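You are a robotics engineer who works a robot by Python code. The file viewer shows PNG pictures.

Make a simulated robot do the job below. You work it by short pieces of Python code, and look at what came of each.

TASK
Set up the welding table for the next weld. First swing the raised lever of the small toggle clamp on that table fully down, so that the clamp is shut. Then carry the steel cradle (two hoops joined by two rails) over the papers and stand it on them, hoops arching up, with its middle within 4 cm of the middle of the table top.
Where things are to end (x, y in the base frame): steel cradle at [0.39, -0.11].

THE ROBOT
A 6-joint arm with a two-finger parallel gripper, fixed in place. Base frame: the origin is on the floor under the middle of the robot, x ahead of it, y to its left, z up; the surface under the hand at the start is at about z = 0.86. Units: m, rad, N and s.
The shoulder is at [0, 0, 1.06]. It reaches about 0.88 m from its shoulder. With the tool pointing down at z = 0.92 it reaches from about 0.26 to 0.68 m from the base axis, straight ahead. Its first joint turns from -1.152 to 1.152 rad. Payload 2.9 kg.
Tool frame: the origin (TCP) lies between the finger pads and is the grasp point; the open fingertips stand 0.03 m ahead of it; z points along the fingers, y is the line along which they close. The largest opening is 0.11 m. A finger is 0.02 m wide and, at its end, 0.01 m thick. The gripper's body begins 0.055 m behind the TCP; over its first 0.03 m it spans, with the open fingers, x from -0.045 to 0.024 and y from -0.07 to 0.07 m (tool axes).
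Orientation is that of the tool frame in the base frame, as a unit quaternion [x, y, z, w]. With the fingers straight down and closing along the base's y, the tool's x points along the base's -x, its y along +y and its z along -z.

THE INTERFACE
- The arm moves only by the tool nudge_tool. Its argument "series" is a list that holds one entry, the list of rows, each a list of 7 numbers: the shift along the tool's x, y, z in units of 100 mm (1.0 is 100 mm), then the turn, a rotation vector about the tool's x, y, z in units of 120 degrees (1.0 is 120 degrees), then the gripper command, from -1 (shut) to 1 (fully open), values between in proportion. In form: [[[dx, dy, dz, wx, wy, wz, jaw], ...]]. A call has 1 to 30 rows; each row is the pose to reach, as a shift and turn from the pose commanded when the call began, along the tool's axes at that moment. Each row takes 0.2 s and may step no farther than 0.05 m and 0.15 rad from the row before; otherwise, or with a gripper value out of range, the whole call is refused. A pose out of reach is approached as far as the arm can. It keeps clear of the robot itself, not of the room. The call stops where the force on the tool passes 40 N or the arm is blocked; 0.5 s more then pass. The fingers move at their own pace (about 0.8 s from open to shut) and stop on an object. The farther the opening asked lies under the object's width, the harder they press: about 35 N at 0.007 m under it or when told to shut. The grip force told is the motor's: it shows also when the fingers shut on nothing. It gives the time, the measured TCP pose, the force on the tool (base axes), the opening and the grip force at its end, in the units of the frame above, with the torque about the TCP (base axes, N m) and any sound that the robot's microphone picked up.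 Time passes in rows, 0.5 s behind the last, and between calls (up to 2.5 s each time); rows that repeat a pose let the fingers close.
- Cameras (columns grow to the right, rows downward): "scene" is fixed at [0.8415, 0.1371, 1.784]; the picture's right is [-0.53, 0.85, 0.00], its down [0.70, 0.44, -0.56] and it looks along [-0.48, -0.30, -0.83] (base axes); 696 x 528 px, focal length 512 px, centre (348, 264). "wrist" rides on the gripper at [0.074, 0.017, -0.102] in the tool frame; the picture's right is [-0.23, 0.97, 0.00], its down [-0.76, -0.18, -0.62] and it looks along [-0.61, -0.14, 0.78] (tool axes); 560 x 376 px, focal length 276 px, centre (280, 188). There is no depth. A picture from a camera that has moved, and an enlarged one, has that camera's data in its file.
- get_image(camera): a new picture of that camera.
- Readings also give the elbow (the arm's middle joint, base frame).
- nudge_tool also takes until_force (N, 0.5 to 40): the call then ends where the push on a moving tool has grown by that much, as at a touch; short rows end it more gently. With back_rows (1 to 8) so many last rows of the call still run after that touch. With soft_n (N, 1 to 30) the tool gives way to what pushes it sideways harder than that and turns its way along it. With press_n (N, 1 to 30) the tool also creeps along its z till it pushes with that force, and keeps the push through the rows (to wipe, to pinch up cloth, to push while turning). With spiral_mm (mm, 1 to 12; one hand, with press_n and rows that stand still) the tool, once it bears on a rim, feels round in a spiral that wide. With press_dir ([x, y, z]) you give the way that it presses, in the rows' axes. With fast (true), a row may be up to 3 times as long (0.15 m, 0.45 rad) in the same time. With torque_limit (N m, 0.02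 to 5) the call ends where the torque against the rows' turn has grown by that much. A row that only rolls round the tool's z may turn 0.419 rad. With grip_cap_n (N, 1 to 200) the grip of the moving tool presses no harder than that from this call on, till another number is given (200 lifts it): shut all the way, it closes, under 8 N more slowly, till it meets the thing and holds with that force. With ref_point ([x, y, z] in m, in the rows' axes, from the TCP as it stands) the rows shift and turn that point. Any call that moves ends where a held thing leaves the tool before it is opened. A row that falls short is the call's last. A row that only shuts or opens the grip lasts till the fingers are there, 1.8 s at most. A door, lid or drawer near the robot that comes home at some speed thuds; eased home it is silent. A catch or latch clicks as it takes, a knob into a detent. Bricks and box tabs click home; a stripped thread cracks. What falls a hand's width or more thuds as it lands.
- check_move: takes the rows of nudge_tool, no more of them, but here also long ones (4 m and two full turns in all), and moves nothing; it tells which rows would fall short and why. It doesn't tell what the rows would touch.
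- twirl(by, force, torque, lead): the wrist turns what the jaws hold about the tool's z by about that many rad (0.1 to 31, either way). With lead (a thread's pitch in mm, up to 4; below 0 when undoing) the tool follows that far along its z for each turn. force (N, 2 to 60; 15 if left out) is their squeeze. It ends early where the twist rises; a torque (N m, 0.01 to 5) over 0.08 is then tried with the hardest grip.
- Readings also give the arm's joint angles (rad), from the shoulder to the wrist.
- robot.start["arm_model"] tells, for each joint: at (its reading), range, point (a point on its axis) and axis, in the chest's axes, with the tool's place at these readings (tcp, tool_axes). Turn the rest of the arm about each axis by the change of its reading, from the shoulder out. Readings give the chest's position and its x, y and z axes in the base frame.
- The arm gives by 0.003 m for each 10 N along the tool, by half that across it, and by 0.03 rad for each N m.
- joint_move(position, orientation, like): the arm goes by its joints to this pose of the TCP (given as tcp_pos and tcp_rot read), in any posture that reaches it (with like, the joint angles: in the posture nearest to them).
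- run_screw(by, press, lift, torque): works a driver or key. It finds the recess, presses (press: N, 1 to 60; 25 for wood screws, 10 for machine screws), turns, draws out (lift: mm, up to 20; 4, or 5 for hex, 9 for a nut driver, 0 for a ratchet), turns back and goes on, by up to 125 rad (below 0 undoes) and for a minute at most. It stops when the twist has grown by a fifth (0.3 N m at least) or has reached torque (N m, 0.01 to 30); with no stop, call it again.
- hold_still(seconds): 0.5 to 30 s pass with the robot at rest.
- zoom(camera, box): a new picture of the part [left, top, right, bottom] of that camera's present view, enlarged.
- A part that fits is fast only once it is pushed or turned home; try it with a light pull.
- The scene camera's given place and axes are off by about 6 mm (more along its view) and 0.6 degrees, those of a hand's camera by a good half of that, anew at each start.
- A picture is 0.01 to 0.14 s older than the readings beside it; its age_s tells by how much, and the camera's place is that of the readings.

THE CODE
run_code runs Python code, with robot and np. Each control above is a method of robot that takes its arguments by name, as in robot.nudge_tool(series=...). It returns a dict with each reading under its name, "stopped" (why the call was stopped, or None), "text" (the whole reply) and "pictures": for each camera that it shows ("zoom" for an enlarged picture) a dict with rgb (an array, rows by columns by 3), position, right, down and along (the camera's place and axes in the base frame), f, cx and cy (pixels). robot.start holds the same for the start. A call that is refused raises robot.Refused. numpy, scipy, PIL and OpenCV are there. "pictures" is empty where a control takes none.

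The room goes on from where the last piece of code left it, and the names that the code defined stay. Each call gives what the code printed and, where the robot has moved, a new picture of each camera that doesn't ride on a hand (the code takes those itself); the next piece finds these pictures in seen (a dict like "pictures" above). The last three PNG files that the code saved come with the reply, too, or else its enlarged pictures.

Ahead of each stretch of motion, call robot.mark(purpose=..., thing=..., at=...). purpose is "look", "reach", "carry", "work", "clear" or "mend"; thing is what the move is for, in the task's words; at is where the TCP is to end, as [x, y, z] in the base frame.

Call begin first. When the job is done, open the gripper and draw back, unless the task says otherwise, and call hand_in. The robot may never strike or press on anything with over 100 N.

Request:
begin()

```text
The code runs in /workdir/runs/start0.
clock: 0.0
tcp_pos: [0.3965, -0.2046, 1.1137]
tcp_rot: [0.0, 1.0, 0.0, 0.001]
contact_force: [0.6, 0.5, -1.0]
ft_torque: [-0.02, 0.0, 0.0]
grip_width: 0.1099
gripper_force: 0.1
joint angles: [0.478, 0.319, 0.0, 1.613, 0.0, 1.21, -0.478]
elbow: [0.1275, -0.0663, 1.3984]
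chest position: [0.001, -0.0004, 1.0599]
chest axes: [[1.0, 0.0, 0.0], [0.0, 1.0, 0.0], [0.0, 0.0, 1.0]]
at 0 s; pictures: scene
```

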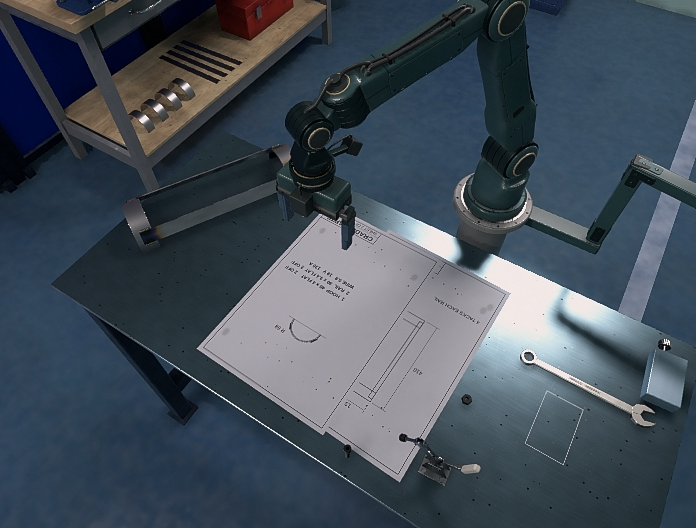

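```python
from PIL import Image
print(robot.start.keys())
print(robot.start['arm_model'])
for k,v in robot.start['pictures'].items():
    print(k,{a:b for a,b in v.items() if a!='rgb'})
def sv(p,name): Image.fromarray(p['rgb']).save(name)
z1=robot.zoom(camera='scene',box=[385,410,495,500])['pictures']['zoom']; sv(z1,'z1.png')
z2=robot.zoom(camera='scene',box=[110,120,310,270])['pictures']['zoom']; sv(z2,'z2.png')
w0=robot.get_image(camera='wrist')['pictures']['wrist']; sv(w0,'w0.png')
for p in (z1,z2,w0): print({a:b for a,b in p.items() if a!='rgb'},p['rgb'].shape)
```

```text
dict_keys(['stopped', 'text', 'clock', 'tcp_pos', 'tcp_rot', 'contact_force', 'ft_torque', 'grip_width', 'gripper_force', 'joint angles', 'elbow', 'chest position', 'chest axes', 'pictures', 'arm_model'])
{'at': [0.47787, 0.31905, 0.0, 1.61303, 0.0, 1.20951, -0.47787], 'range': [[-1.11701, 1.11701], [-1.46608, 2.05949], [0.0, 0.0], [0.03491, 2.56563], [-1.46608, 1.46608], [-2.00713, 2.00713], [-3.00197, 3.00197]], 'point': [[0.0, 0.0, -0.119], [0.0, 0.0, 0.0], [0.0307, -0.0159, 0.1046], [0.1268, -0.0657, 0.3395], [0.3455, -0.1789, 0.2776], [0.3958, -0.2049, 0.2562], [0.3958, -0.2049, 0.1902]], 'axis': [[0.0, 0.0, -1.0], [0.4598, 0.888, 0.0], [0.0, 0.0, 0.0], [0.4598, 0.888, 0.0], [-0.3139, 0.1625, -0.9355], [0.4598, 0.888, 0.0], [0.0, 0.0, -1.0]], 'slides': [False, False, False, False, False, False, False], 'tcp': [0.3958, -0.2049, 0.0552], 'tool_axes': [[-1.0, 0.0, 0.0], [0.0, 1.0, 0.0], [0.0, 0.0, -1.0]]}
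scene {'position': array([0.8415, 0.1371, 1.784 ]), 'right': array([-0.5314,  0.8471,  0.    ]), 'down': array([ 0.7011,  0.4398, -0.5613]), 'along': array([-0.4755, -0.2983, -0.8276]), 'f': 512.3, 'cx': 348.0, 'cy': 264.0, 'age_s': 0.099}
wrist {'position': array([ 0.3219, -0.1862,  1.217 ]), 'right': array([ 2.271e-01,  9.739e-01, -3.000e-04]), 'down': array([ 0.7615, -0.1773,  0.6235]), 'along': array([ 0.6071, -0.1417, -0.7819]), 'f': 275.9, 'cx': 280.0, 'cy': 188.0, 'age_s': 0.037}
{'position': array([0.8415, 0.1371, 1.784 ]), 'right': array([-0.5314,  0.8471,  0.    ]), 'down': array([ 0.7011,  0.4398, -0.5613]), 'along': array([-0.4755, -0.2983, -0.8276]), 'f': 3005.3, 'cx': -191.7, 'cy': -856.5, 'age_s': 0.099} (528, 696, 3)
{'position': array([0.8415, 0.1371, 1.784 ]), 'right': array([-0.5314,  0.8471,  0.    ]), 'down': array([ 0.7011,  0.4398, -0.5613]), 'along': array([-0.4755, -0.2983, -0.8276]), 'f': 1782.7, 'cx': 828.2, 'cy': 504.1, 'age_s': 0.099} (528, 696, 3)
{'position': array([ 0.3219, -0.1862,  1.217 ]), 'right': array([ 2.271e-01,  9.739e-01, -3.000e-04]), 'down': array([ 0.7615, -0.1773,  0.6235]), 'along': array([ 0.6071, -0.1417, -0.7819]), 'f': 275.9, 'cx': 280.0, 'cy': 188.0, 'age_s': 0.037} (376, 560, 3)
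at 0 s; pictures: z1.png, z2.png, w0.png
```

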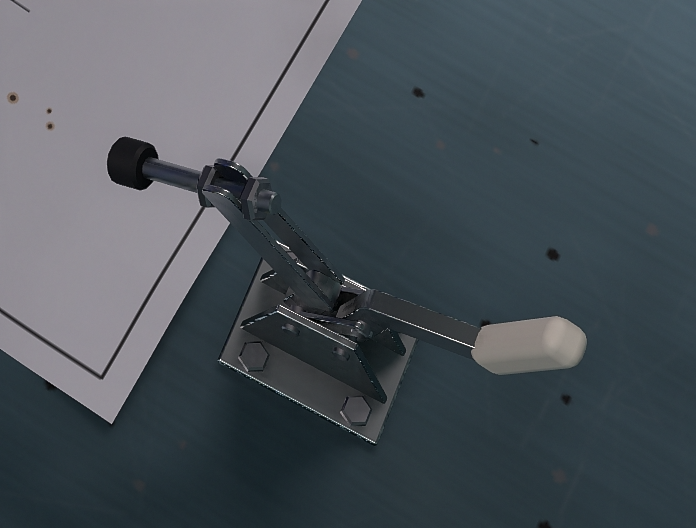

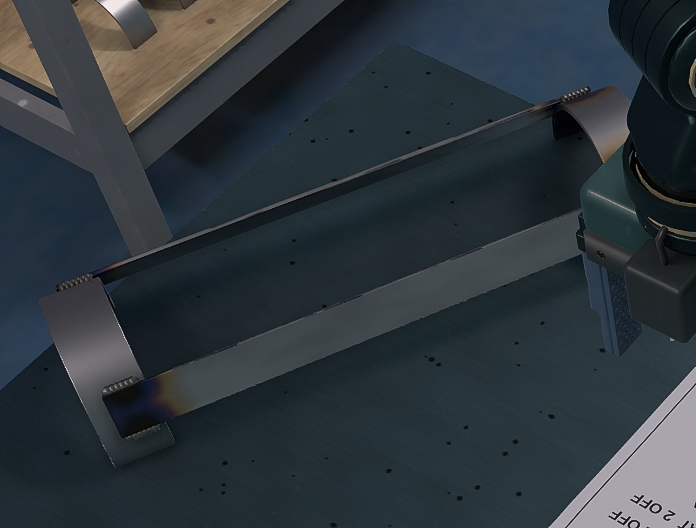

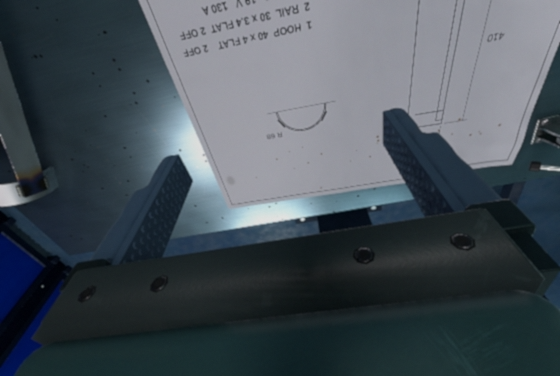

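```python
from scipy.spatial.transform import Rotation as Rot
S=robot.start['pictures']['scene']
def ray(p,u,v):
    d=p['along']+p['right']*(u-p['cx'])/p['f']+p['down']*(v-p['cy'])/p['f']
    return np.array(p['position']),d/np.linalg.norm(d)
def onz(p,u,v,z):
    o,d=ray(p,u,v); return o+d*(z-o[2])/d[2]
def proj(p,X):
    d=np.array(X)-p['position']; a=d@p['along']
    return np.array([p['cx']+p['f']*(d@p['right'])/a,p['cy']+p['f']*(d@p['down'])/a])
def tri(*obs):
    A=np.zeros((3,3));b=np.zeros(3)
    for p,u,v in obs:
        o,d=ray(p,u,v);M=np.eye(3)-np.outer(d,d);A+=M;b+=M@o
    X=np.linalg.solve(A,b)
    return X,[np.round(proj(p,X)-[u,v],1) for p,u,v in obs]
np.set_printoptions(precision=4,suppress=True)
print(tri((S,197,348),(w0,229,208)))
print(tri((S,401,482),(w0,513,165)))
z3=robot.zoom(camera='scene',box=[240,210,470,420])['pictures']['zoom']; Image.fromarray(z3['rgb']).rotate(180).save('z3.png')
z4=robot.zoom(camera='wrist',box=[0,60,180,240])['pictures']['zoom']; sv(z4,'z4.png')
z5=robot.zoom(camera='wrist',box=[460,90,560,190])['pictures']['zoom']; sv(z5,'z5.png')
for n,uv in dict(c1=(220,360),c2=(376,442),c3=(415,335),c4=(262,260),b1=(253,356),b2=(355,410),paper=(112,424)).items(): print(n,onz(z1,*uv,0.862))
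for uv in [(51,286),(224,133),(696,337),(415,527)]: print(onz(S,*uv,0.86))
```

```text
(array([ 0.6333, -0.3517,  0.8457]), [array([-1.2, -0.9]), array([ 1.4, -0.8])])
(array([0.64  , 0.1159, 0.8557]), [array([-0.5,  0.1]), array([ 0.7, -0.3])])
c1 [0.6103 0.1334 0.862 ]
c2 [0.6063 0.1817 0.862 ]
c3 [0.5739 0.1784 0.862 ]
c4 [0.5788 0.1308 0.862 ]
b1 [0.6042 0.141  0.862 ]
b2 [0.6018 0.1727 0.862 ]
paper [0.6423 0.1152 0.862 ]
[ 0.6925 -0.6988  0.86  ]
[ 0.1308 -0.6947  0.86  ]
[0.0916 0.483  0.86  ]
[0.6882 0.1688 0.86  ]
at 0 s; pictures: z3.png, z4.png, z5.png
```

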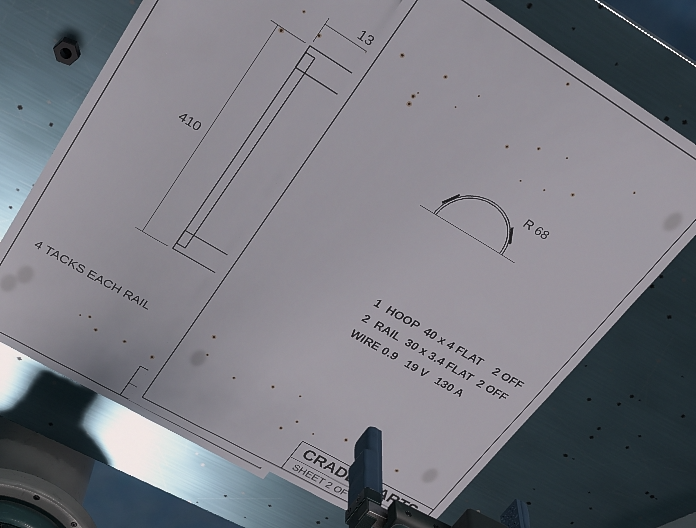

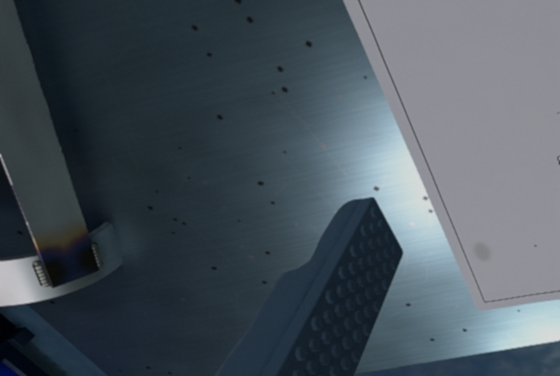

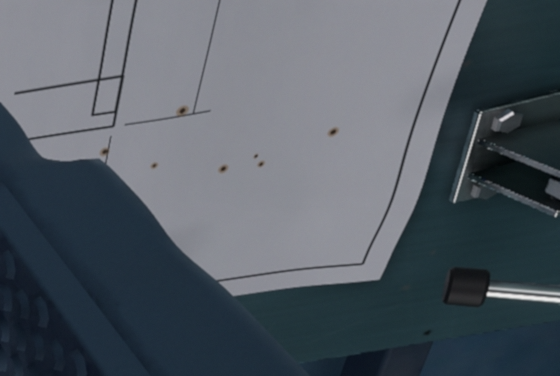

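```python
print('spots',tri((z1,12.5,97.5),(z5,333,132)),tri((z1,50,126),(z5,261,164)),tri((z1,49,111),(z5,256,156)))
print('pad',tri((z1,132,163),(z5,467,287)))
print('plate',tri((z1,220,360),(z5,455,202)),tri((z1,262,260),(z5,479,111)))
print('rail corner',tri((z2,103,396),(z4,52,287)),tri((z2,123,438),(z4,98,270)))
print('hoop foot',tri((z2,116,467),(z4,122,262)),tri((z2,174,443),(z4,110,222)))
zt=0.858
c=[onz(z1,*uv,zt) for uv in [(220,360),(376,442),(415,335),(262,260)]]
print(np.array(c))
u=c[1]-c[0];u/=np.linalg.norm(u);n=np.array([u[1],-u[0],0]);print(u,n,(c[0]-c[3]))
mid=(c[0]+c[3])/2
def onpl(p,uu,vv,P,n):
    o,d=ray(p,uu,vv);return o+d*((P-o)@n)/(d@n)
for nme,uv in dict(pad=(132,163),tip=(570,341),gripbase=(480,348),lev0=(370,305),nut=(262,200)).items():
    X=onpl(z1,*uv,mid,n);print(nme,X,(X-mid)@u,X[2]-zt)
z6=robot.zoom(camera='scene',box=[412,442,486,492])['pictures']['zoom']
im=np.clip((z6['rgb']/255.)**0.6*255,0,255).astype('uint8');Image.fromarray(im).resize((1392,1056),Image.LANCZOS).save('z6.png')
```

```text
spots (array([0.5658, 0.0569, 0.8645]), [array([ 53.7, -10.4]), array([-46.7,  30.9])]) (array([0.5743, 0.0574, 0.8498]), [array([ 0.5, -0.1]), array([-0.4,  0.3])]) (array([0.5704, 0.0549, 0.8496]), [array([ 0.7, -0.2]), array([-0.6,  0.4])])
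pad (array([0.5914, 0.0884, 0.9215]), [array([ 1.3, -0.3]), array([-1.3,  0.6])])
plate (array([0.6077, 0.1337, 0.8531]), [array([ 1.5, -0.4]), array([-1.3,  0.7])]) (array([0.5725, 0.1328, 0.8471]), [array([ 9.2, -2.3]), array([-8.7,  5.1])])
rail corner (array([ 0.5002, -0.619 ,  0.8963]), [array([-4. , -8.7]), array([10.6, -2.3])]) (array([ 0.5081, -0.6063,  0.8704]), [array([-4.7, -9. ]), array([10.3, -2.4])])
hoop foot (array([ 0.5188, -0.6131,  0.8452]), [array([-4.5, -8. ]), array([ 8.7, -2.2])]) (array([ 0.484 , -0.5963,  0.8433]), [array([-4.4, -7.9]), array([ 9.2, -2. ])])
[[0.6093 0.1334 0.858 ]
 [0.6053 0.1819 0.858 ]
 [0.5727 0.1786 0.858 ]
 [0.5776 0.1308 0.858 ]]
[-0.0821  0.9966  0.    ] [0.9966 0.0821 0.    ] [0.0317 0.0026 0.    ]
pad [0.597  0.0891 0.94  ] -0.04312379539473182 0.08197102532636868
tip [0.5872 0.2075 0.9761] 0.07568330783254987 0.11806623512312131
gripbase [0.5886 0.1914 0.9342] 0.05953190914355941 0.07620543714612571
lev0 [0.591  0.1618 0.9229] 0.029828887778009863 0.0649281549081071
nut [0.5941 0.1245 0.964 ] -0.007674871231994427 0.10604426852519
at 0 s; pictures: z6.png
```

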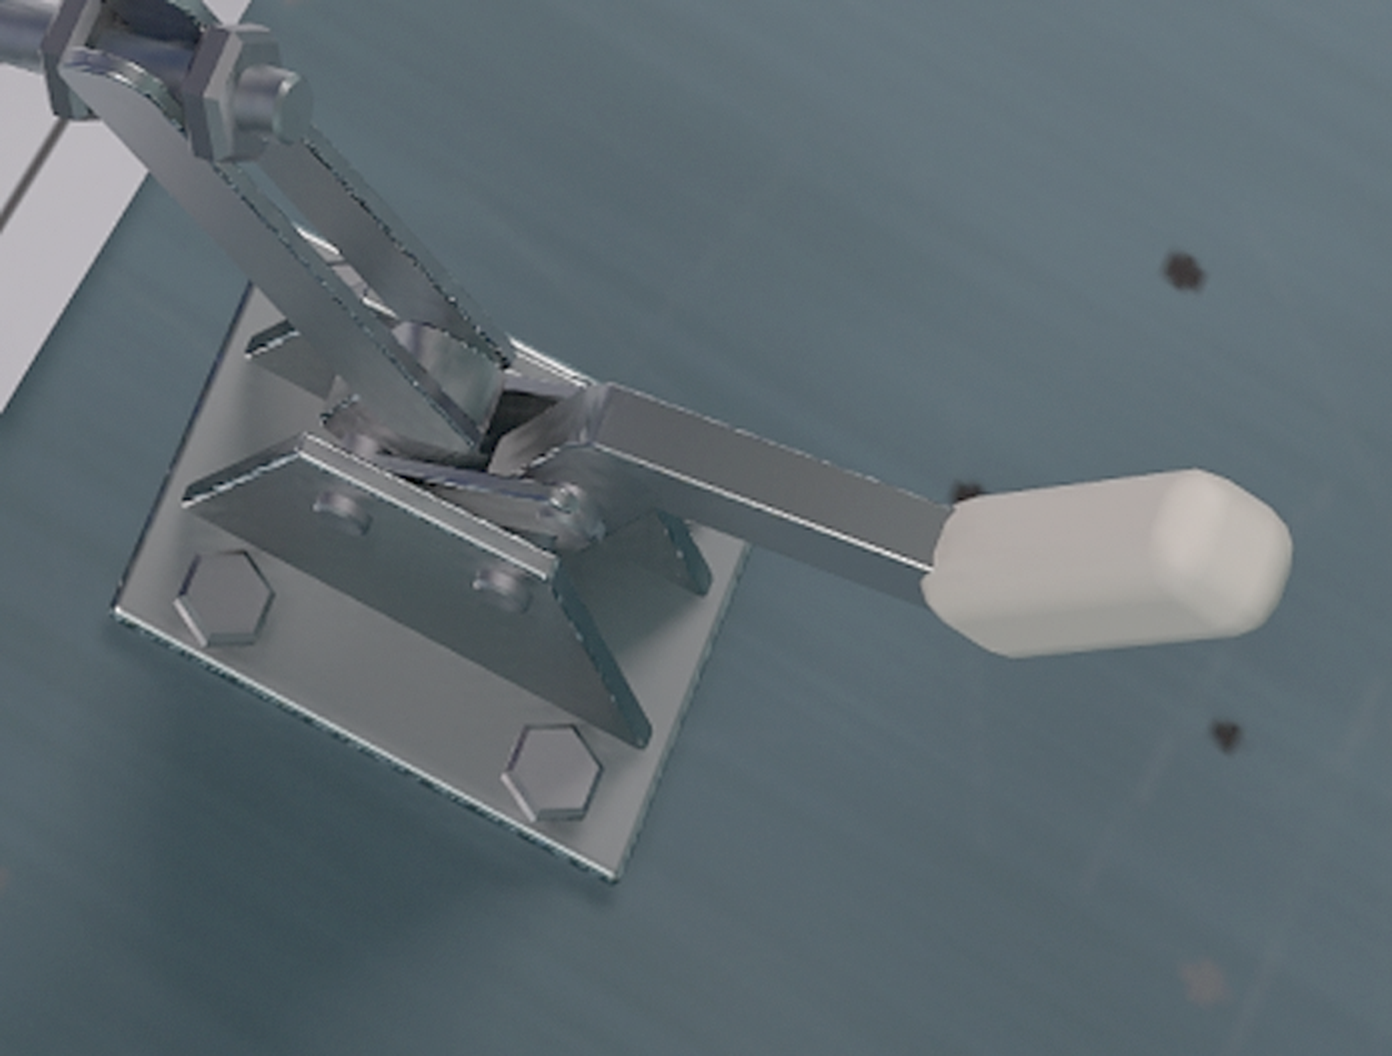

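```python
R0=Rot.from_quat([0,1,0,0])
def Rz(deg): return Rot.from_euler('z',deg,degrees=True)
cmd={'p':np.array(robot.start['tcp_pos'],float),'R':Rot.from_quat(robot.start['tcp_rot']),'j':1.0}
def torows(poses):
    rows=[]
    for p,R,j in poses:
        d=cmd['R'].inv().apply(np.array(p)-cmd['p'])/0.1
        w=(cmd['R'].inv()*R).as_rotvec()/np.radians(120)
        rows.append([float(x) for x in (*d,*w,j)])
    return rows
def show(r):
    print({k:r[k] for k in ('stopped','clock','tcp_pos','tcp_rot','contact_force','ft_torque','grip_width','gripper_force','joint angles')})
def run(poses,**kw):
    r=robot.nudge_tool(series=[torows(poses)],**kw)
    if r['stopped'] is None:
        cmd.update(p=np.array(poses[-1][0],float),R=poses[-1][1],j=poses[-1][2])
    else:
        cmd.update(p=np.array(r['tcp_pos'],float),R=Rot.from_quat(r['tcp_rot']),j=poses[-1][2])
    print(r['text']); return r
def ease(n):
    t=np.arange(1,n+1)/n; return t*t*(3-2*t)
def path(p1,R1,j1,n,ctrl=(),s=None):
    P=[cmd['p']]+[np.array(c,float) for c in ctrl]+[np.array(p1,float)]
    w=(cmd['R'].inv()*R1).as_rotvec(); out=[]
    for t in (ease(n) if s is None else s):
        Q=P
        while len(Q)>1: Q=[a*(1-t)+b*t for a,b in zip(Q[:-1],Q[1:])]
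        out.append((Q[0],cmd['R']*Rot.from_rotvec(w*t),j1))
    return out
Rc=Rz(4.7)*R0
ps=path([0.54,0.08,1.06],Rc,-1,13)
print(robot.check_move(series=[torows(ps)])['text'])
robot.mark(purpose='reach',thing='raised lever of the small toggle clamp',at=[0.589,0.175,0.985])
r=run(ps)
w1=robot.get_image(camera='wrist')['pictures']['wrist']; sv(w1,'w1.png')
a=proj(w1,[0.59,0.16,0.92]);print(a)
z7=robot.zoom(camera='wrist',box=[int(a[0]-105),int(a[1]-70),int(a[0]+105),int(a[1]+70)])['pictures']['zoom']; sv(z7,'z7.png')
```

```text
every row is in reach
clock: 3.0
tcp_pos: [0.5391, 0.0782, 1.0618]
tcp_rot: [-0.04, 0.999, -0.001, -0.002]
contact_force: [0.5, 0.6, -0.9]
ft_torque: [-0.04, 0.0, -0.01]
grip_width: 0.0
gripper_force: 27.3
joint angles: [-0.148, 0.634, 0.0, 1.278, 0.007, 1.234, 0.059]
elbow: [0.239, 0.037, 1.342]
joints allow a turn about the tool's z of: [2.967, -2.967]
chest position: [0.001, -0.0004, 1.0599]
chest axes: [[1.0, 0.0, 0.0], [0.0, 1.0, 0.0], [0.0, 0.0, 1.0]]
[372.5617 124.8734]
at 3 s; pictures: scene, w1.png, z7.png
```

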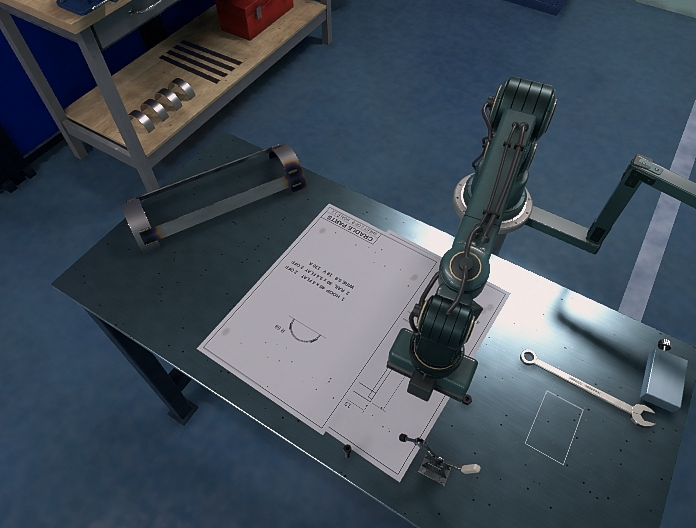

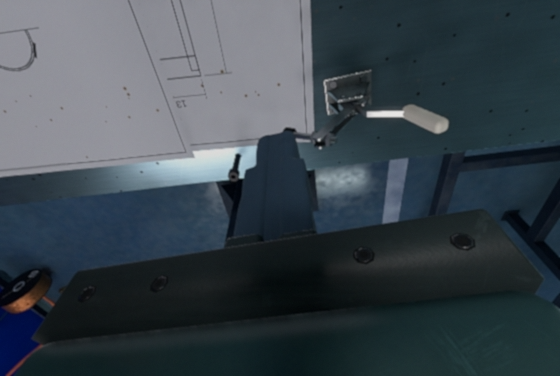

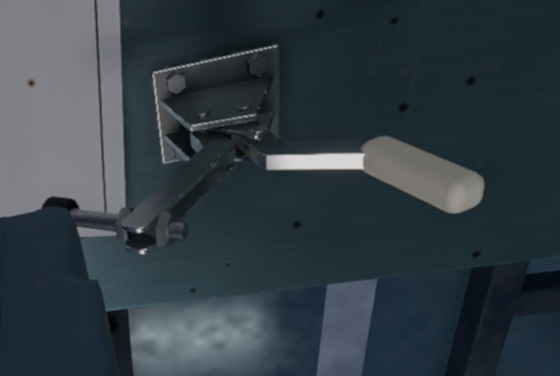

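```python
for nme,a,b in [('spot',(418,92),(320,14)),('spot2',(552,254),(394,20)),('spot3',(566,399),(403,107)),('spotp',(12.5,97.5),(31,83)),('pl4',(262,260),(153,73)),('pl1',(220,360),(164,163)),('pl3',(415,335),(277,45)),
    ('tip',(570,341),(468,192)),('gb',(482,347),(372,155)),('bend',(370,299),(267,162)),('spend',(273,201),(184,231)),('pad',(132,163),(60,215))]:
    X,e=tri((z1,*a),(z7,*b));print(nme,X,e)
def bright(p,name,g=0.6,k=2):
    im=np.clip((p['rgb']/255.)**g*255,0,255).astype('uint8');I=Image.fromarray(im);I.resize((I.width*k,I.height*k),Image.LANCZOS).save(name)
z8=robot.zoom(camera='wrist',box=[315,58,455,152])['pictures']['zoom']; bright(z8,'z8.png')
z9=robot.zoom(camera='scene',box=[115,125,315,270])['pictures']['zoom']; bright(z9,'z9.png')
S1=seen['scene']
```

```text
spot [0.5315 0.1552 0.9352] [array([31.2,  2. ]), array([-29.8,  16.3])]
spot2 [0.544  0.1999 0.8984] [array([-1.5, -0.1]), array([ 1.2, -0.7])]
spot3 [0.5771 0.2161 0.8888] [array([-18.1,  -1.3]), array([14.1, -6.3])]
spotp [0.5682 0.0575 0.8358] [array([44.9, 24.7]), array([-34.8,   8.8])]
pl4 [0.5708 0.1284 0.8326] [array([-7.2, -2.8]), array([ 5.1, -1.7])]
pl1 [0.6068 0.1306 0.8461] [array([-9.2, -3.8]), array([ 6.2, -1.8])]
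pl3 [0.5663 0.179  0.8349] [array([-2.4, -0.5]), array([ 1.6, -0.8])]
tip [0.5809 0.2082 0.9533] [array([-5.9, -0.2]), array([ 5.4, -2.2])]
gb [0.5829 0.1923 0.9158] [array([-2.9, -0.4]), array([ 2.3, -1. ])]
bend [0.585  0.1599 0.9054] [array([-6.4, -1.6]), array([ 4.8, -1.8])]
spend [0.5872 0.1245 0.9442] [array([-8.4, -3.3]), array([ 7.1, -1.9])]
pad [0.5901 0.0844 0.9161] [array([-10.4,  -6.4]), array([ 8.9, -1.6])]
at 3 s; pictures: z8.png, z9.png
```

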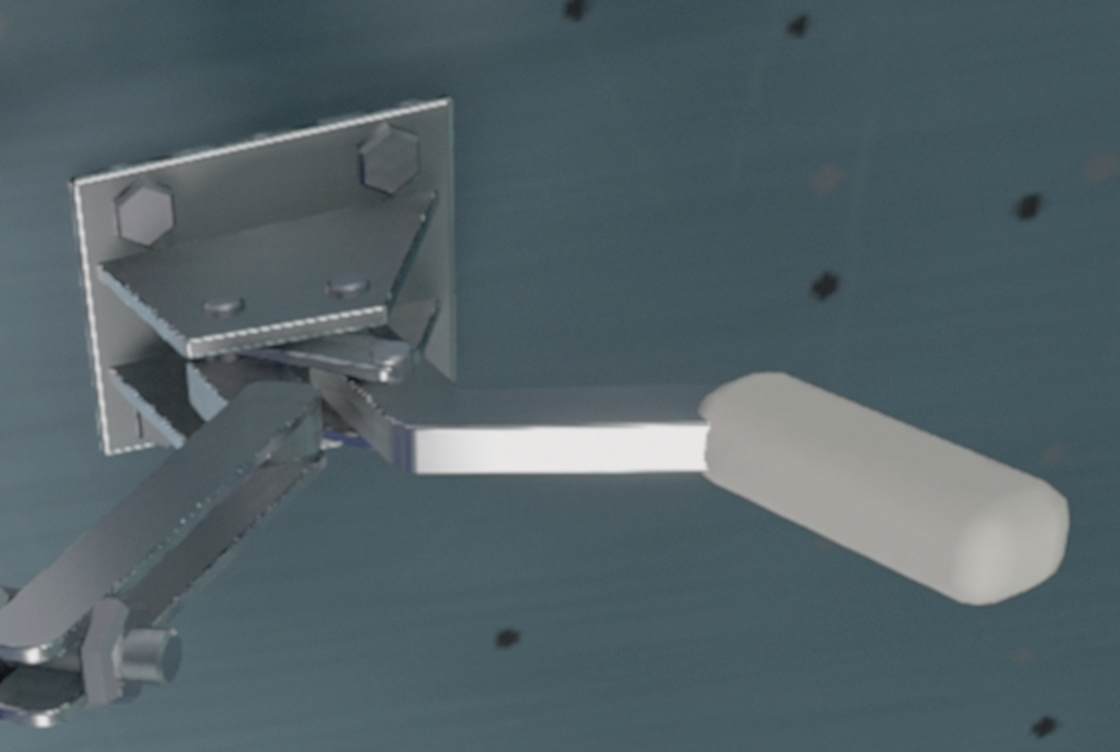

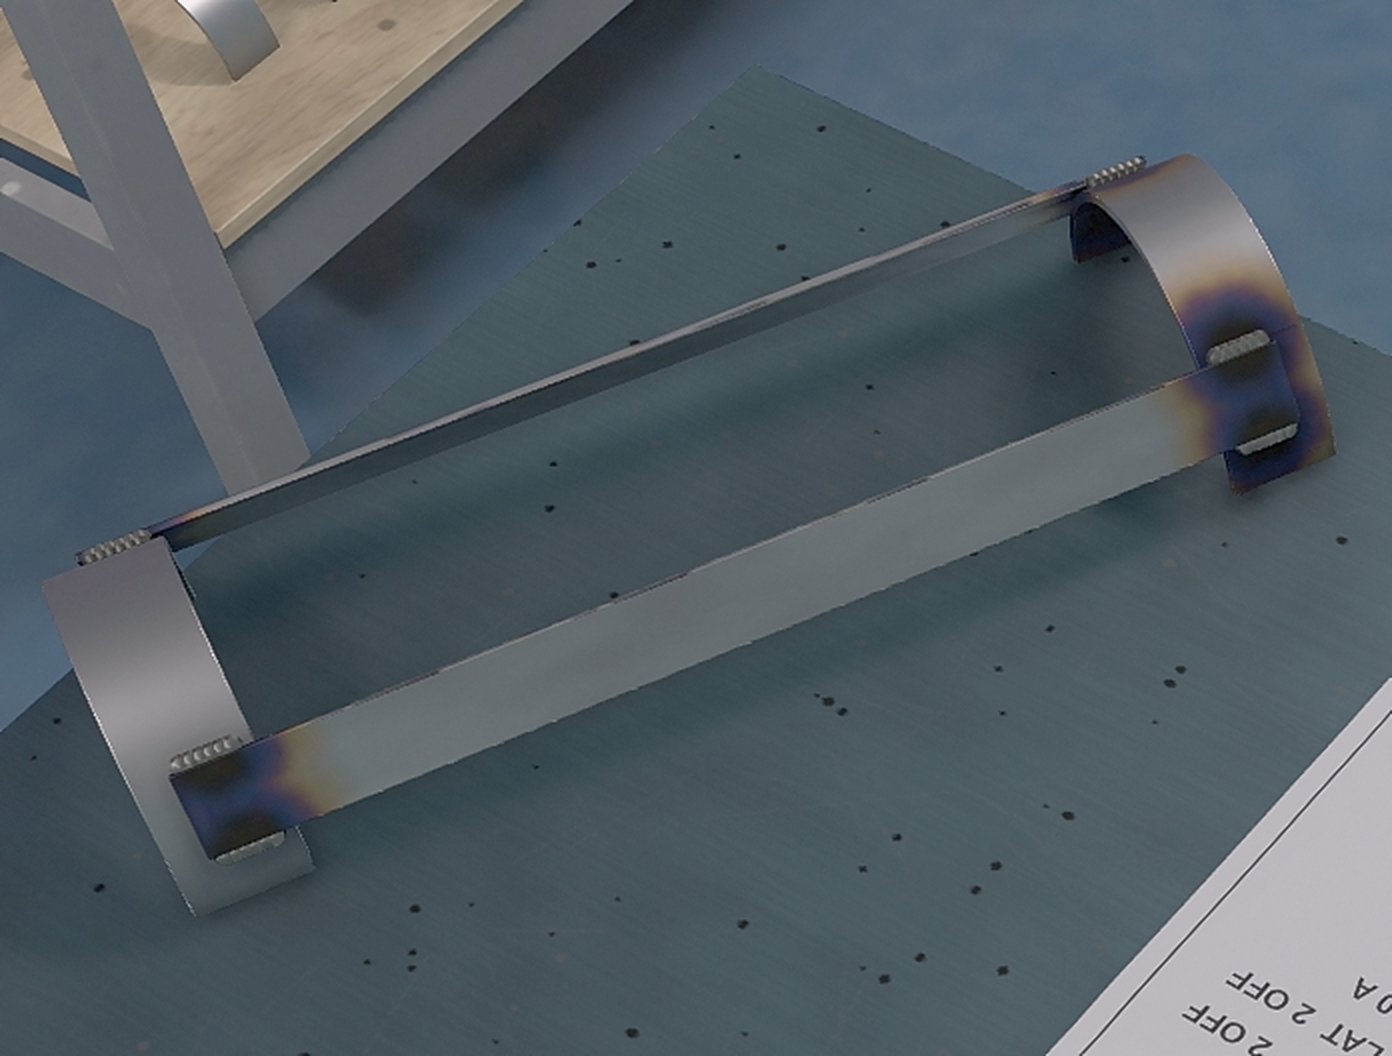

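```python
import cv2
def ortho(p,z,x0=0.1,x1=0.72,y0=-0.72,y1=0.45,res=0.001):
    xs=np.arange(x0,x1,res);ys=np.arange(y0,y1,res)
    X,Y=np.meshgrid(xs,ys,indexing='ij');D=np.stack([X,Y,np.full_like(X,z)],-1)-p['position']
    a=D@p['along'];U=p['cx']+p['f']*(D@p['right'])/a;V=p['cy']+p['f']*(D@p['down'])/a
    U[a<=0]=-10
    return cv2.remap(p['rgb'],(U-0.5).astype('float32'),(V-0.5).astype('float32'),cv2.INTER_CUBIC)
def mosaic(cam,k):
    base=robot.get_image(camera=cam)['pictures'][cam];H,W=base['rgb'].shape[:2]
    out=np.zeros((H*k,W*k,3),'uint8')
    for i in range(k):
        for j in range(k):
            z=robot.zoom(camera=cam,box=[W*j//k,H*i//k,W*(j+1)//k,H*(i+1)//k])['pictures']['zoom']
            out[i*H:(i+1)*H,j*W:(j+1)*W]=z['rgb']
            if i==0 and j==0: b=dict(z)
    b['rgb']=out;print(b['f'],b['cx'],b['cy']);return b
SM=mosaic('scene',4);W1M=mosaic('wrist',2)
for nme,p in [('oS',SM),('o0',w0),('o1',W1M)]:
    o=ortho(p,0.85);Image.fromarray(np.clip((o/255.)**0.6*255,0,255).astype('uint8')).save(nme+'.png')
```

```text
2049.1 1392.0 1056.0
551.9 560.0 376.0
at 3 s; pictures: oS.png, o0.png, o1.png
```

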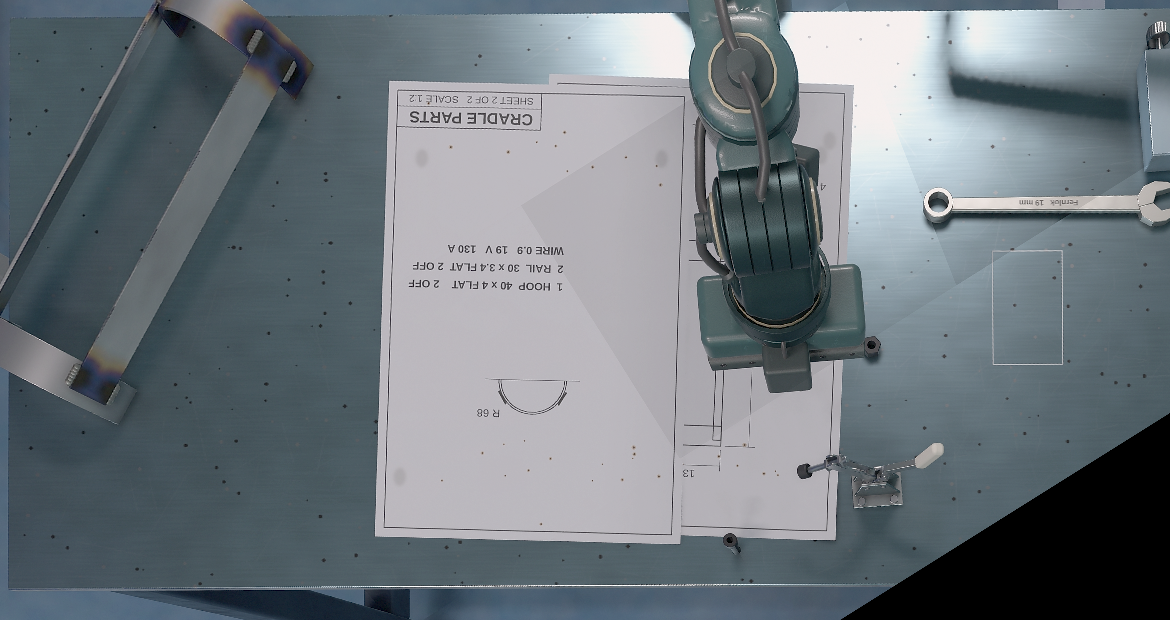

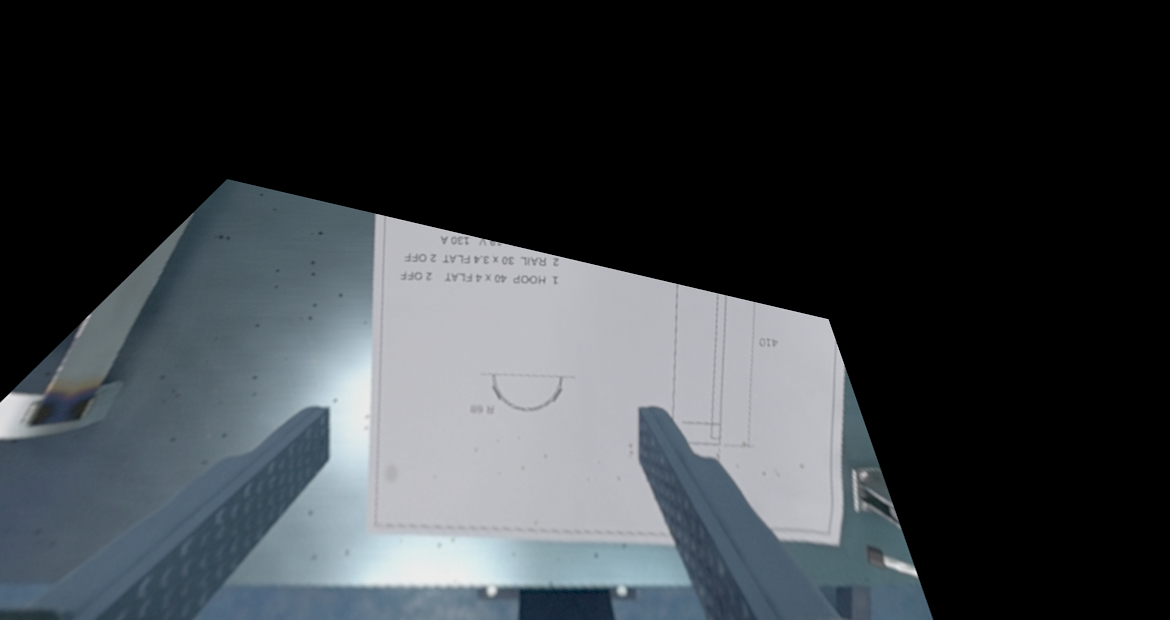

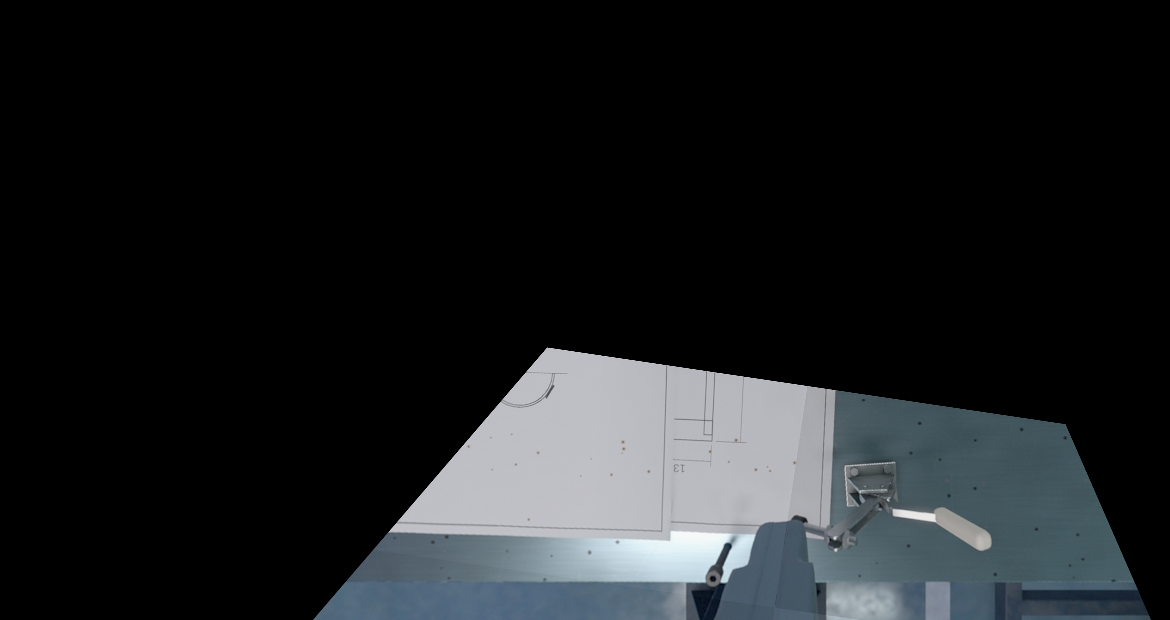

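```python
from scipy.optimize import least_squares
O={k:cv2.cvtColor(ortho(p,0.85),cv2.COLOR_RGB2GRAY).astype('float32') for k,p in [('S',SM),('0',w0),('1',W1M)]}
cams={'S':SM,'0':w0,'1':W1M}
def refine(k,c,r):
    g=cv2.GaussianBlur(O[k],(0,0),4)-cv2.GaussianBlur(O[k],(0,0),1.0)
    w=g[r-3:r+4,c-3:c+4];i,j=np.unravel_index(w.argmax(),w.shape);r=r-3+i;c=c-3+j
    w=np.clip(g[r-2:r+3,c-2:c+3]-0.3*g[r,c],0,None);ii,jj=np.mgrid[-2:3,-2:3]
    rr=r+(w*ii).sum()/w.sum();cc=c+(w*jj).sum()/w.sum()
    return proj(cams[k],[0.1+rr*0.001,-0.72+cc*0.001,0.85])
M=[{'S':(541,524),'0':(536,522),'1':(528,519)},{'S':(622,480),'0':(619,479),'1':(611,475)},{'S':(550,457),'0':(545,455),'1':(538,452)},
{'S':(528,470),'0':(523,467),'1':(516,464)},{'S':(482,453),'0':(476,449),'1':(468,446)},{'S':(659,476),'1':(649,471)},{'S':(764,473),'0':(764,473),'1':(756,469)},
{'S':(745,445),'0':(744,443),'1':(736,440)},{'0':(801,466),'1':(794,462)},{'S':(600,556),'0':(596,556),'1':(589,552)},{'S':(627,546),'0':(624,546),'1':(617,542)},
{'S':(461,542),'0':(455,540),'1':(447,537)},{'S':(447,548),'0':(441,545),'1':(433,542)},{'S':(331,245),'0':(320,233)},{'S':(323,274),'0':(313,263)},{'S':(324,285),'0':(314,274)},
{'S':(350,305),'0':(340,295)},{'S':(321,328),'0':(310,318)},{'S':(268,336),'0':(256,325)},{'S':(186,449),'0':(173,439)},
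{'S':(925,426),'1':(919,423)},{'S':(871,403),'1':(863,400)},{'S':(953,498),'1':(949,495)},{'S':(979,490),'1':(975,488)},{'S':(1025,430),'1':(1021,429)},{'S':(913,548),'1':(908,546)},{'S':(980,441),'1':(975,440)}]
obs=[{k:refine(k,*v) for k,v in m.items()} for m in M]
def corr(p,x):
    B=np.stack([p['right'],p['down'],p['along']],1);B2=B@Rot.from_rotvec(x[3:6]).as_matrix()
    q=dict(p);q['position']=p['position']+B@x[:3];q['right'],q['down'],q['along']=B2.T;return q
def res(x):
    cs={k:corr(p,x[:6] if k=='S' else x[6:12]) for k,p in cams.items()};z=x[12];e=[]
    for i,k in enumerate('01'): cs[k]=corr(cs[k],x[13+6*i:19+6*i])
    for o in obs:
        P=np.array([onz(cs[k],*uv,z)[:2] for k,uv in o.items()]);e+=list(((P-P.mean(0))/0.0004).ravel())
    e+=list(x[:3]/[0.004,0.004,0.008])+list(x[3:6]/0.007)+list(x[6:9]/0.0025)+list(x[9:12]/0.004)+[(z-0.86)/0.02]
    for i in range(2): e+=list(x[13+6*i:16+6*i]/0.0007)+list(x[16+6*i:19+6*i]/0.002)
    return np.array(e)
x0=np.zeros(25);x0[12]=0.85
sol=least_squares(res,x0,loss='soft_l1',x_scale=0.005);X=sol.x;print(X,np.abs(sol.fun).max(),sol.fun.std());print(np.sqrt(np.diag(np.linalg.inv(sol.jac.T@sol.jac))))
cS=lambda p:corr(p,X[:6]);cW=lambda p:corr(p,X[6:12])
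for nme,a,b in [('pl4',(262,260),(153,73)),('pl1',(220,360),(164,163)),('pl3',(415,335),(277,45)),
    ('tip',(570,341),(468,192)),('gb',(482,347),(372,155)),('bend',(370,299),(267,162)),('spend',(273,201),(184,231)),('pad',(132,163),(60,215))]:
    print(nme,*tri((cS(z1),*a),(corr(cW(z7),X[19:25]),*b)))
for s in (-1,1):
  for xx in (-.01,.01): print(proj(cS(z2),[0.3965+xx,-0.2046+s*0.055,1.0837]),proj(z2,[0.3965+xx,-0.2046+s*0.055,1.0837]),[696,528]-proj(cS(z3),[0.3965+xx,-0.2046+s*0.065,1.0837]))
```

```text
[-0.0008 -0.0005  0.0018  0.0106  0.0002  0.0042  0.0005  0.0001  0.
 -0.0025 -0.0014 -0.0008  0.859  -0.0001 -0.0002  0.0005  0.0003  0.0002
 -0.0011  0.0001  0.0002 -0.0005 -0.0009 -0.0006  0.0008] 1.517560773944322 0.38145146665579865
[0.003  0.0027 0.0039 0.0023 0.0028 0.0028 0.0023 0.0023 0.0022 0.0025
 0.0025 0.0025 0.0029 0.0007 0.0007 0.0008 0.0017 0.0017 0.0017 0.0007
 0.0007 0.0008 0.0019 0.0017 0.0016]
pl4 [0.5668 0.1238 0.8502] [array([1.8, 0.6]), array([-1.4,  0.4])]
pl1 [0.6018 0.126  0.8611] [array([0.3, 0.1]), array([-0.3,  0. ])]
pl3 [0.5625 0.1725 0.8526] [array([4.1, 0.7]), array([-3.1,  1.3])]
tip [0.5765 0.2017 0.9639] [array([-1.1, -0.1]), array([ 1. , -0.5])]
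gb [0.5785 0.186  0.9284] [array([3.1, 0.3]), array([-2.6,  1. ])]
bend [0.5805 0.1546 0.9186] [array([1.5, 0.3]), array([-1.3,  0.4])]
spend [0.5824 0.1205 0.9553] [array([1.2, 0.4]), array([-1.1,  0.2])]
pad [0.5854 0.0815 0.9278] [array([0.4, 0.2]), array([-0.4,  0. ])]
[644.7483 328.9137] [644.408 308.349] [509.6373 524.4404]
[621.9426 354.5852] [621.5349 333.9201] [526.1819 506.0151]
[826.9602 418.7764] [826.0227 398.9053] [354.0321 447.6995]
[805.3042 446.4273] [804.2696 426.4265] [369.5943 427.5835]
at 3 s; pictures: none, as the robot has not moved
```

```python
Z6=cS(z6);Z8=corr(cW(z8),X[19:25]);zt=0.8605
A=[onz(Z6,u/2,v/2,zt) for u,v in [(114,609),(617,879)]]
B=[onz(Z8,u/2,v/2,zt) for u,v in [(76,183),(450,101),(107,452)]]
print(A,B)
u=(A[1]-A[0])+(B[1]-B[0]);u/=np.linalg.norm(u);n=np.array([u[1],-u[0],0]);print(u,np.degrees(np.arctan2(n[1],n[0])))
C=(A[0]+A[1]+B[0]+B[1])/4;print(C)
def loc(P): return np.round([(P-C)@u*1000,(P-C)@n*1000,(P[2]-0.859)*1000],1)
for nme,a,b in [('tip',(1232,548),(1018,543)),('bend near(+x)',(597,445),(414,471)),('bend far',(611,386),(414,429)),('gb +x',(932,568),(706,469)),('gb -x',(952,506),(708,423)),('cheek far bottom front',(247,350),(100,268)),('cheek far bottom back',(706,588),(434,196)),('cheek near bottom front',(186,497),(113,372))]:
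    P,e=tri((Z6,a[0]/2,a[1]/2),(Z8,b[0]/2,b[1]/2));print(nme,P,loc(P),e)
for nme,a,off in [('rivF',(338,513),.0095),('rivB',(498,592),.0095),('linkpin',(567,505),.007),('cheek top F',(303,452),.008),('cheek top B',(548,578),.008),('cheek bot F',(184,503),.008),('cheek bot B',(643,748),.008)]:
    print(nme,loc(onpl(Z6,a[0]/2,a[1]/2,C+n*off,n)))
for nme,a,off in [('rivF',(223,304),-.0095),('rivB',(347,286),-.0095),('linkpin',(390,355),-.007),('cheek top F',(190,344),-.008),('cheek top B',(385,309),-.008),('cheek bot F',(100,264),-.008),('cheek bot B',(434,192),-.008)]:
    print(nme,loc(onpl(Z8,a[0]/2,a[1]/2,C+n*off,n)))
```

```text
[array([0.6017, 0.1256, 0.8605]), array([0.5984, 0.1745, 0.8605])] [array([0.5634, 0.1234, 0.8605]), array([0.56  , 0.1721, 0.8605]), array([0.6019, 0.126 , 0.8605])]
[-0.0684  0.9977  0.    ] 3.9199712177713173
[0.5809 0.1489 0.8605]
tip [0.5767 0.2013 0.9641] [ 52.6  -0.6 105.1] [array([-1. , -0.1]), array([ 0.8, -0.4])]
bend near(+x) [0.583  0.1551 0.9185] [ 6.   2.5 59.5] [array([-1.5, -0.5]), array([ 1. , -0.4])]
bend far [0.5778 0.1544 0.9186] [ 5.7 -2.7 59.6] [array([1.1, 0.2]), array([-0.9,  0.2])]
gb +x [0.581  0.1833 0.9317] [34.3  2.4 72.7] [array([-0.3, -0.1]), array([ 0.1, -0.1])]
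gb -x [0.5755 0.1827 0.9318] [34.  -3.1 72.8] [array([ 0.3, -0.1]), array([-0.3,  0. ])]
cheek far bottom front [0.5751 0.1258 0.861 ] [-22.6  -7.3   2. ] [array([1.3, 0.4]), array([-1. ,  0.2])]
cheek far bottom back [0.5718 0.1705 0.8611] [22.2 -7.5  2.1] [array([-0.2, -0.1]), array([ 0.1, -0.1])]
cheek near bottom front [0.5898 0.127  0.8615] [-22.5   7.4   2.5] [array([1.2, 0.4]), array([-0.9,  0.2])]
rivF [-10.5   9.5  28.7]
rivB [ 4.5  9.5 30.3]
linkpin [ 6.   7.  55.2]
cheek top F [-15.4   8.   35.3]
cheek top B [ 7.7  8.  36.2]
cheek bot F [-22.7   8.    2.5]
cheek bot B [22.2  8.   2.3]
rivF [-10.1  -9.5  28.4]
rivB [ 4.7 -9.5 30.9]
linkpin [ 6.  -7.  47.8]
cheek top F [-15.4  -8.   35. ]
cheek top B [ 7.9 -8.  36.6]
cheek bot F [-22.3  -8.    2.2]
cheek bot B [22.2 -8.   1.9]
at 3 s; pictures: none, as the robot has not moved
```

```python
Rc=Rz(3.9)*R0
def edge(s,h): # TCP for the fingertips' leading edge at (s,h) mm
    P=C+u*(s-9)/1000-n*0.0004;P[2]=0.859+h/1000+0.03;return P
def arc(a,r=76): return edge(4.6+r*np.cos(np.radians(a)),30.5+r*np.sin(np.radians(a)))
p1=arc(67);print(p1,arc(0))
ps=path(p1,Rc,-1,8,ctrl=[[0.575,0.152,1.055]])
print(robot.check_move(series=[torows(ps+[(arc(a),Rc,-1) for a in (45,30,15,0,-10)])])['text'])
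robot.mark(purpose='reach',thing='raised lever of the small toggle clamp',at=[float(x) for x in p1])
r=run(ps)
w2=robot.get_image(camera='wrist')['pictures']['wrist']
a=proj(cW(w2),[0.578,0.175,0.93]);print(a)
z10=robot.zoom(camera='wrist',box=[int(a[0]-105),max(0,int(a[1]-80)),int(a[0]+105),max(0,int(a[1]-80))+141])['pictures']['zoom']; bright(z10,'z10.png')
z11=robot.zoom(camera='scene',box=[385,400,525,505])['pictures']['zoom']; bright(z11,'z11.png',k=1)
print(proj(cW(z10),[0.5767,0.2013,0.9641])*2)
```

```text
[0.5788 0.1741 0.9895] [0.5756 0.2203 0.9195]
every row is in reach
clock: 5.0
tcp_pos: [0.5761, 0.1762, 0.9915]
tcp_rot: [-0.033, 0.999, 0.0, 0.001]
contact_force: [0.9, 0.0, 0.4]
ft_torque: [0.0, -0.03, 0.01]
grip_width: 0.0
gripper_force: 27.0
joint angles: [-0.295, 0.869, 0.0, 1.059, 0.002, 1.211, 0.229]
elbow: [0.2869, 0.0865, 1.2752]
joints allow a turn about the tool's z of: [2.793, -3.142]
chest position: [0.001, -0.0004, 1.0599]
chest axes: [[1.0, 0.0, 0.0], [0.0, 1.0, 0.0], [0.0, 0.0, 1.0]]
[277.5524 123.1224]
[820.5365 528.5878]
at 5 s; pictures: scene, z10.png, z11.png
```

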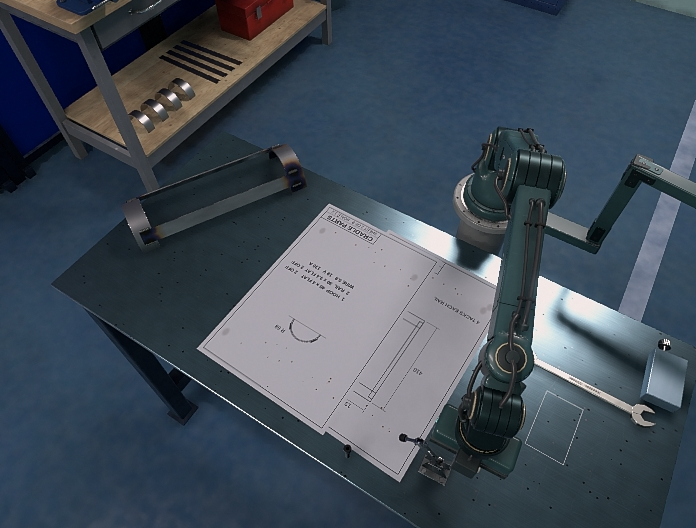

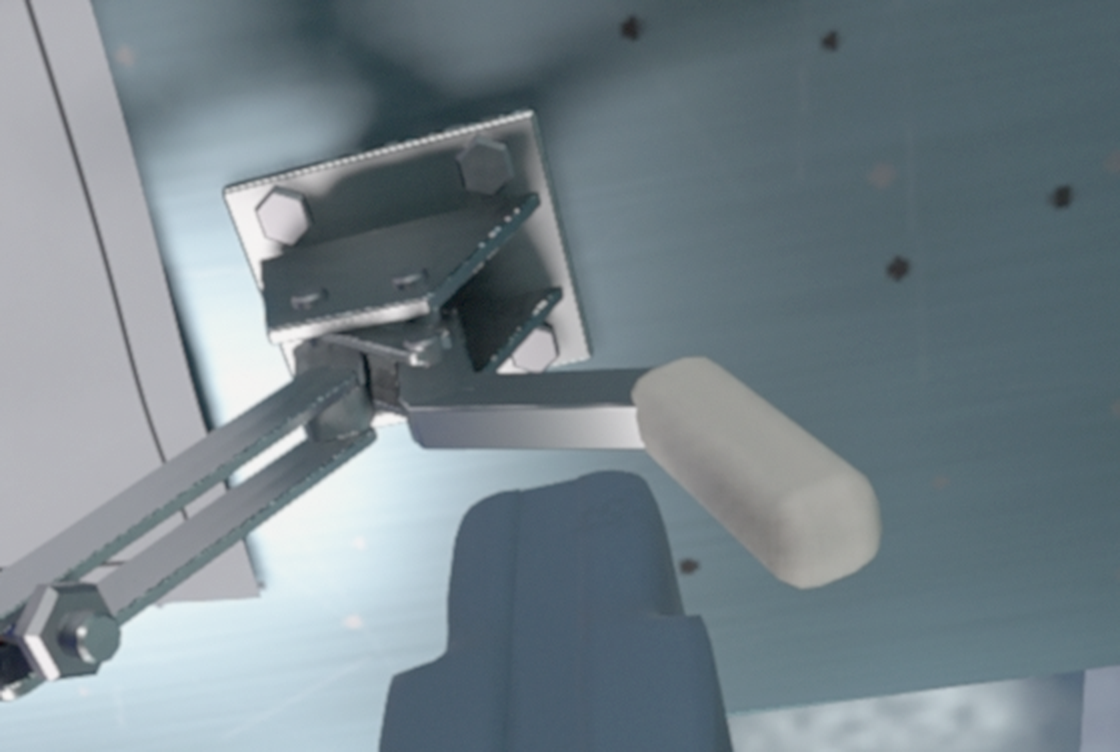

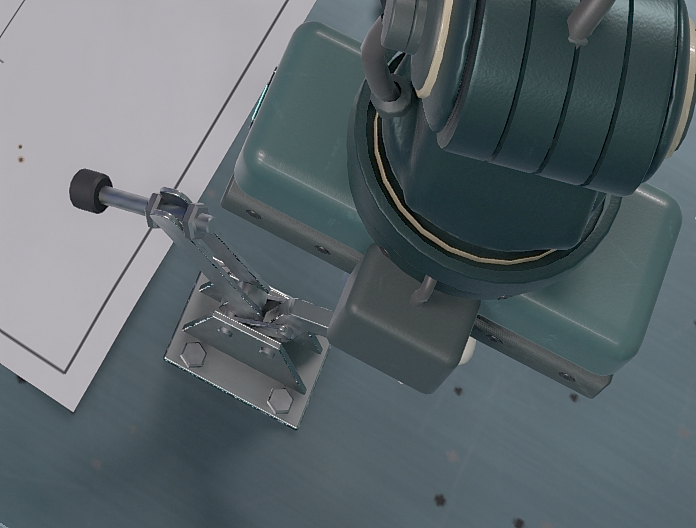

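```python
am=robot.start['arm_model']
def fk(q):
    p=np.array(am['tcp']);R=Rot.from_matrix(np.array(am['tool_axes']).T)
    for i in range(6,-1,-1):
        T=Rot.from_rotvec(np.array(am['axis'][i])*(q[i]-am['at'][i]));P=np.array(am['point'][i]);p=P+T.apply(p-P);R=T*R
    return p+[0,0,1.06],R
print(fk(r['joint angles'])[0],r['tcp_pos'],cmd['p'])
print(fk([-0.148, 0.634, 0.0, 1.278, 0.007, 1.234, 0.059])[0])
Z10=cW(z10);Rm=Rot.from_quat(r['tcp_rot'])
print(Rm.inv().apply(z10['position']-r['tcp_pos']))
for t in [(0.01,0,0.03),(0.01,0.01,0.03),(0.01,-0.01,0.03),(0.01,0,0.0)]: print(t,proj(Z10,r['tcp_pos']+Rm.apply(t))*2)
print([onz(Z10,a/2,b/2,zt) for a,b in [(224,190),(531,113),(590,357)]],B[:2],A[1])
```

```text
[0.5769 0.1751 0.9917] [0.5761, 0.1762, 0.9915] [0.5788 0.1741 0.9895]
[0.5387 0.0795 1.0604]
[ 0.0734  0.0176 -0.101 ]
(0.01, 0, 0.03) [545.2661 458.7559]
(0.01, 0.01, 0.03) [645.9289 437.3312]
(0.01, -0.01, 0.03) [446.5984 479.756 ]
(0.01, 0, 0.0) [538.4535 627.3167]
[array([0.5635, 0.1241, 0.8605]), array([0.5602, 0.1726, 0.8605]), array([0.5991, 0.1753, 0.8605])] [array([0.5634, 0.1234, 0.8605]), array([0.56  , 0.1721, 0.8605])] [0.5984 0.1745 0.8605]
at 5 s; pictures: none, as the robot has not moved
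```

```python
off=np.array([0.0018,-0.001,-0.0015])
ps=[(arc(a)+off,Rc,-1) for a in np.arange(64,18,-3.5)]
robot.mark(purpose='work',thing='lever of the small toggle clamp',at=[float(x) for x in arc(-2)])
r=run(ps,until_force=20)
w3=robot.get_image(camera='wrist')['pictures']['wrist'];sv(w3,'w3.png')
z12=robot.zoom(camera='wrist',box=[60,70,340,258])['pictures']['zoom']; bright(z12,'z12.png')
z13=robot.zoom(camera='scene',box=[375,410,515,515])['pictures']['zoom']; bright(z13,'z13.png',k=2)
```

```text
clock: 8.3
tcp_pos: [0.5763, 0.2157, 0.9424]
tcp_rot: [-0.033, 0.999, -0.001, 0.001]
contact_force: [1.2, -2.0, 0.4]
ft_torque: [-0.07, -0.03, 0.03]
grip_width: 0.0
gripper_force: 27.2
joint angles: [-0.358, 0.963, 0.0, 1.033, 0.005, 1.145, 0.29]
elbow: [0.299, 0.1133, 1.2448]
joints allow a turn about the tool's z of: [2.618, -3.316]
chest position: [0.001, -0.0004, 1.0599]
chest axes: [[1.0, 0.0, 0.0], [0.0, 1.0, 0.0], [0.0, 0.0, 1.0]]
at 8 s; pictures: scene, w3.png, z12.png, z13.png
```

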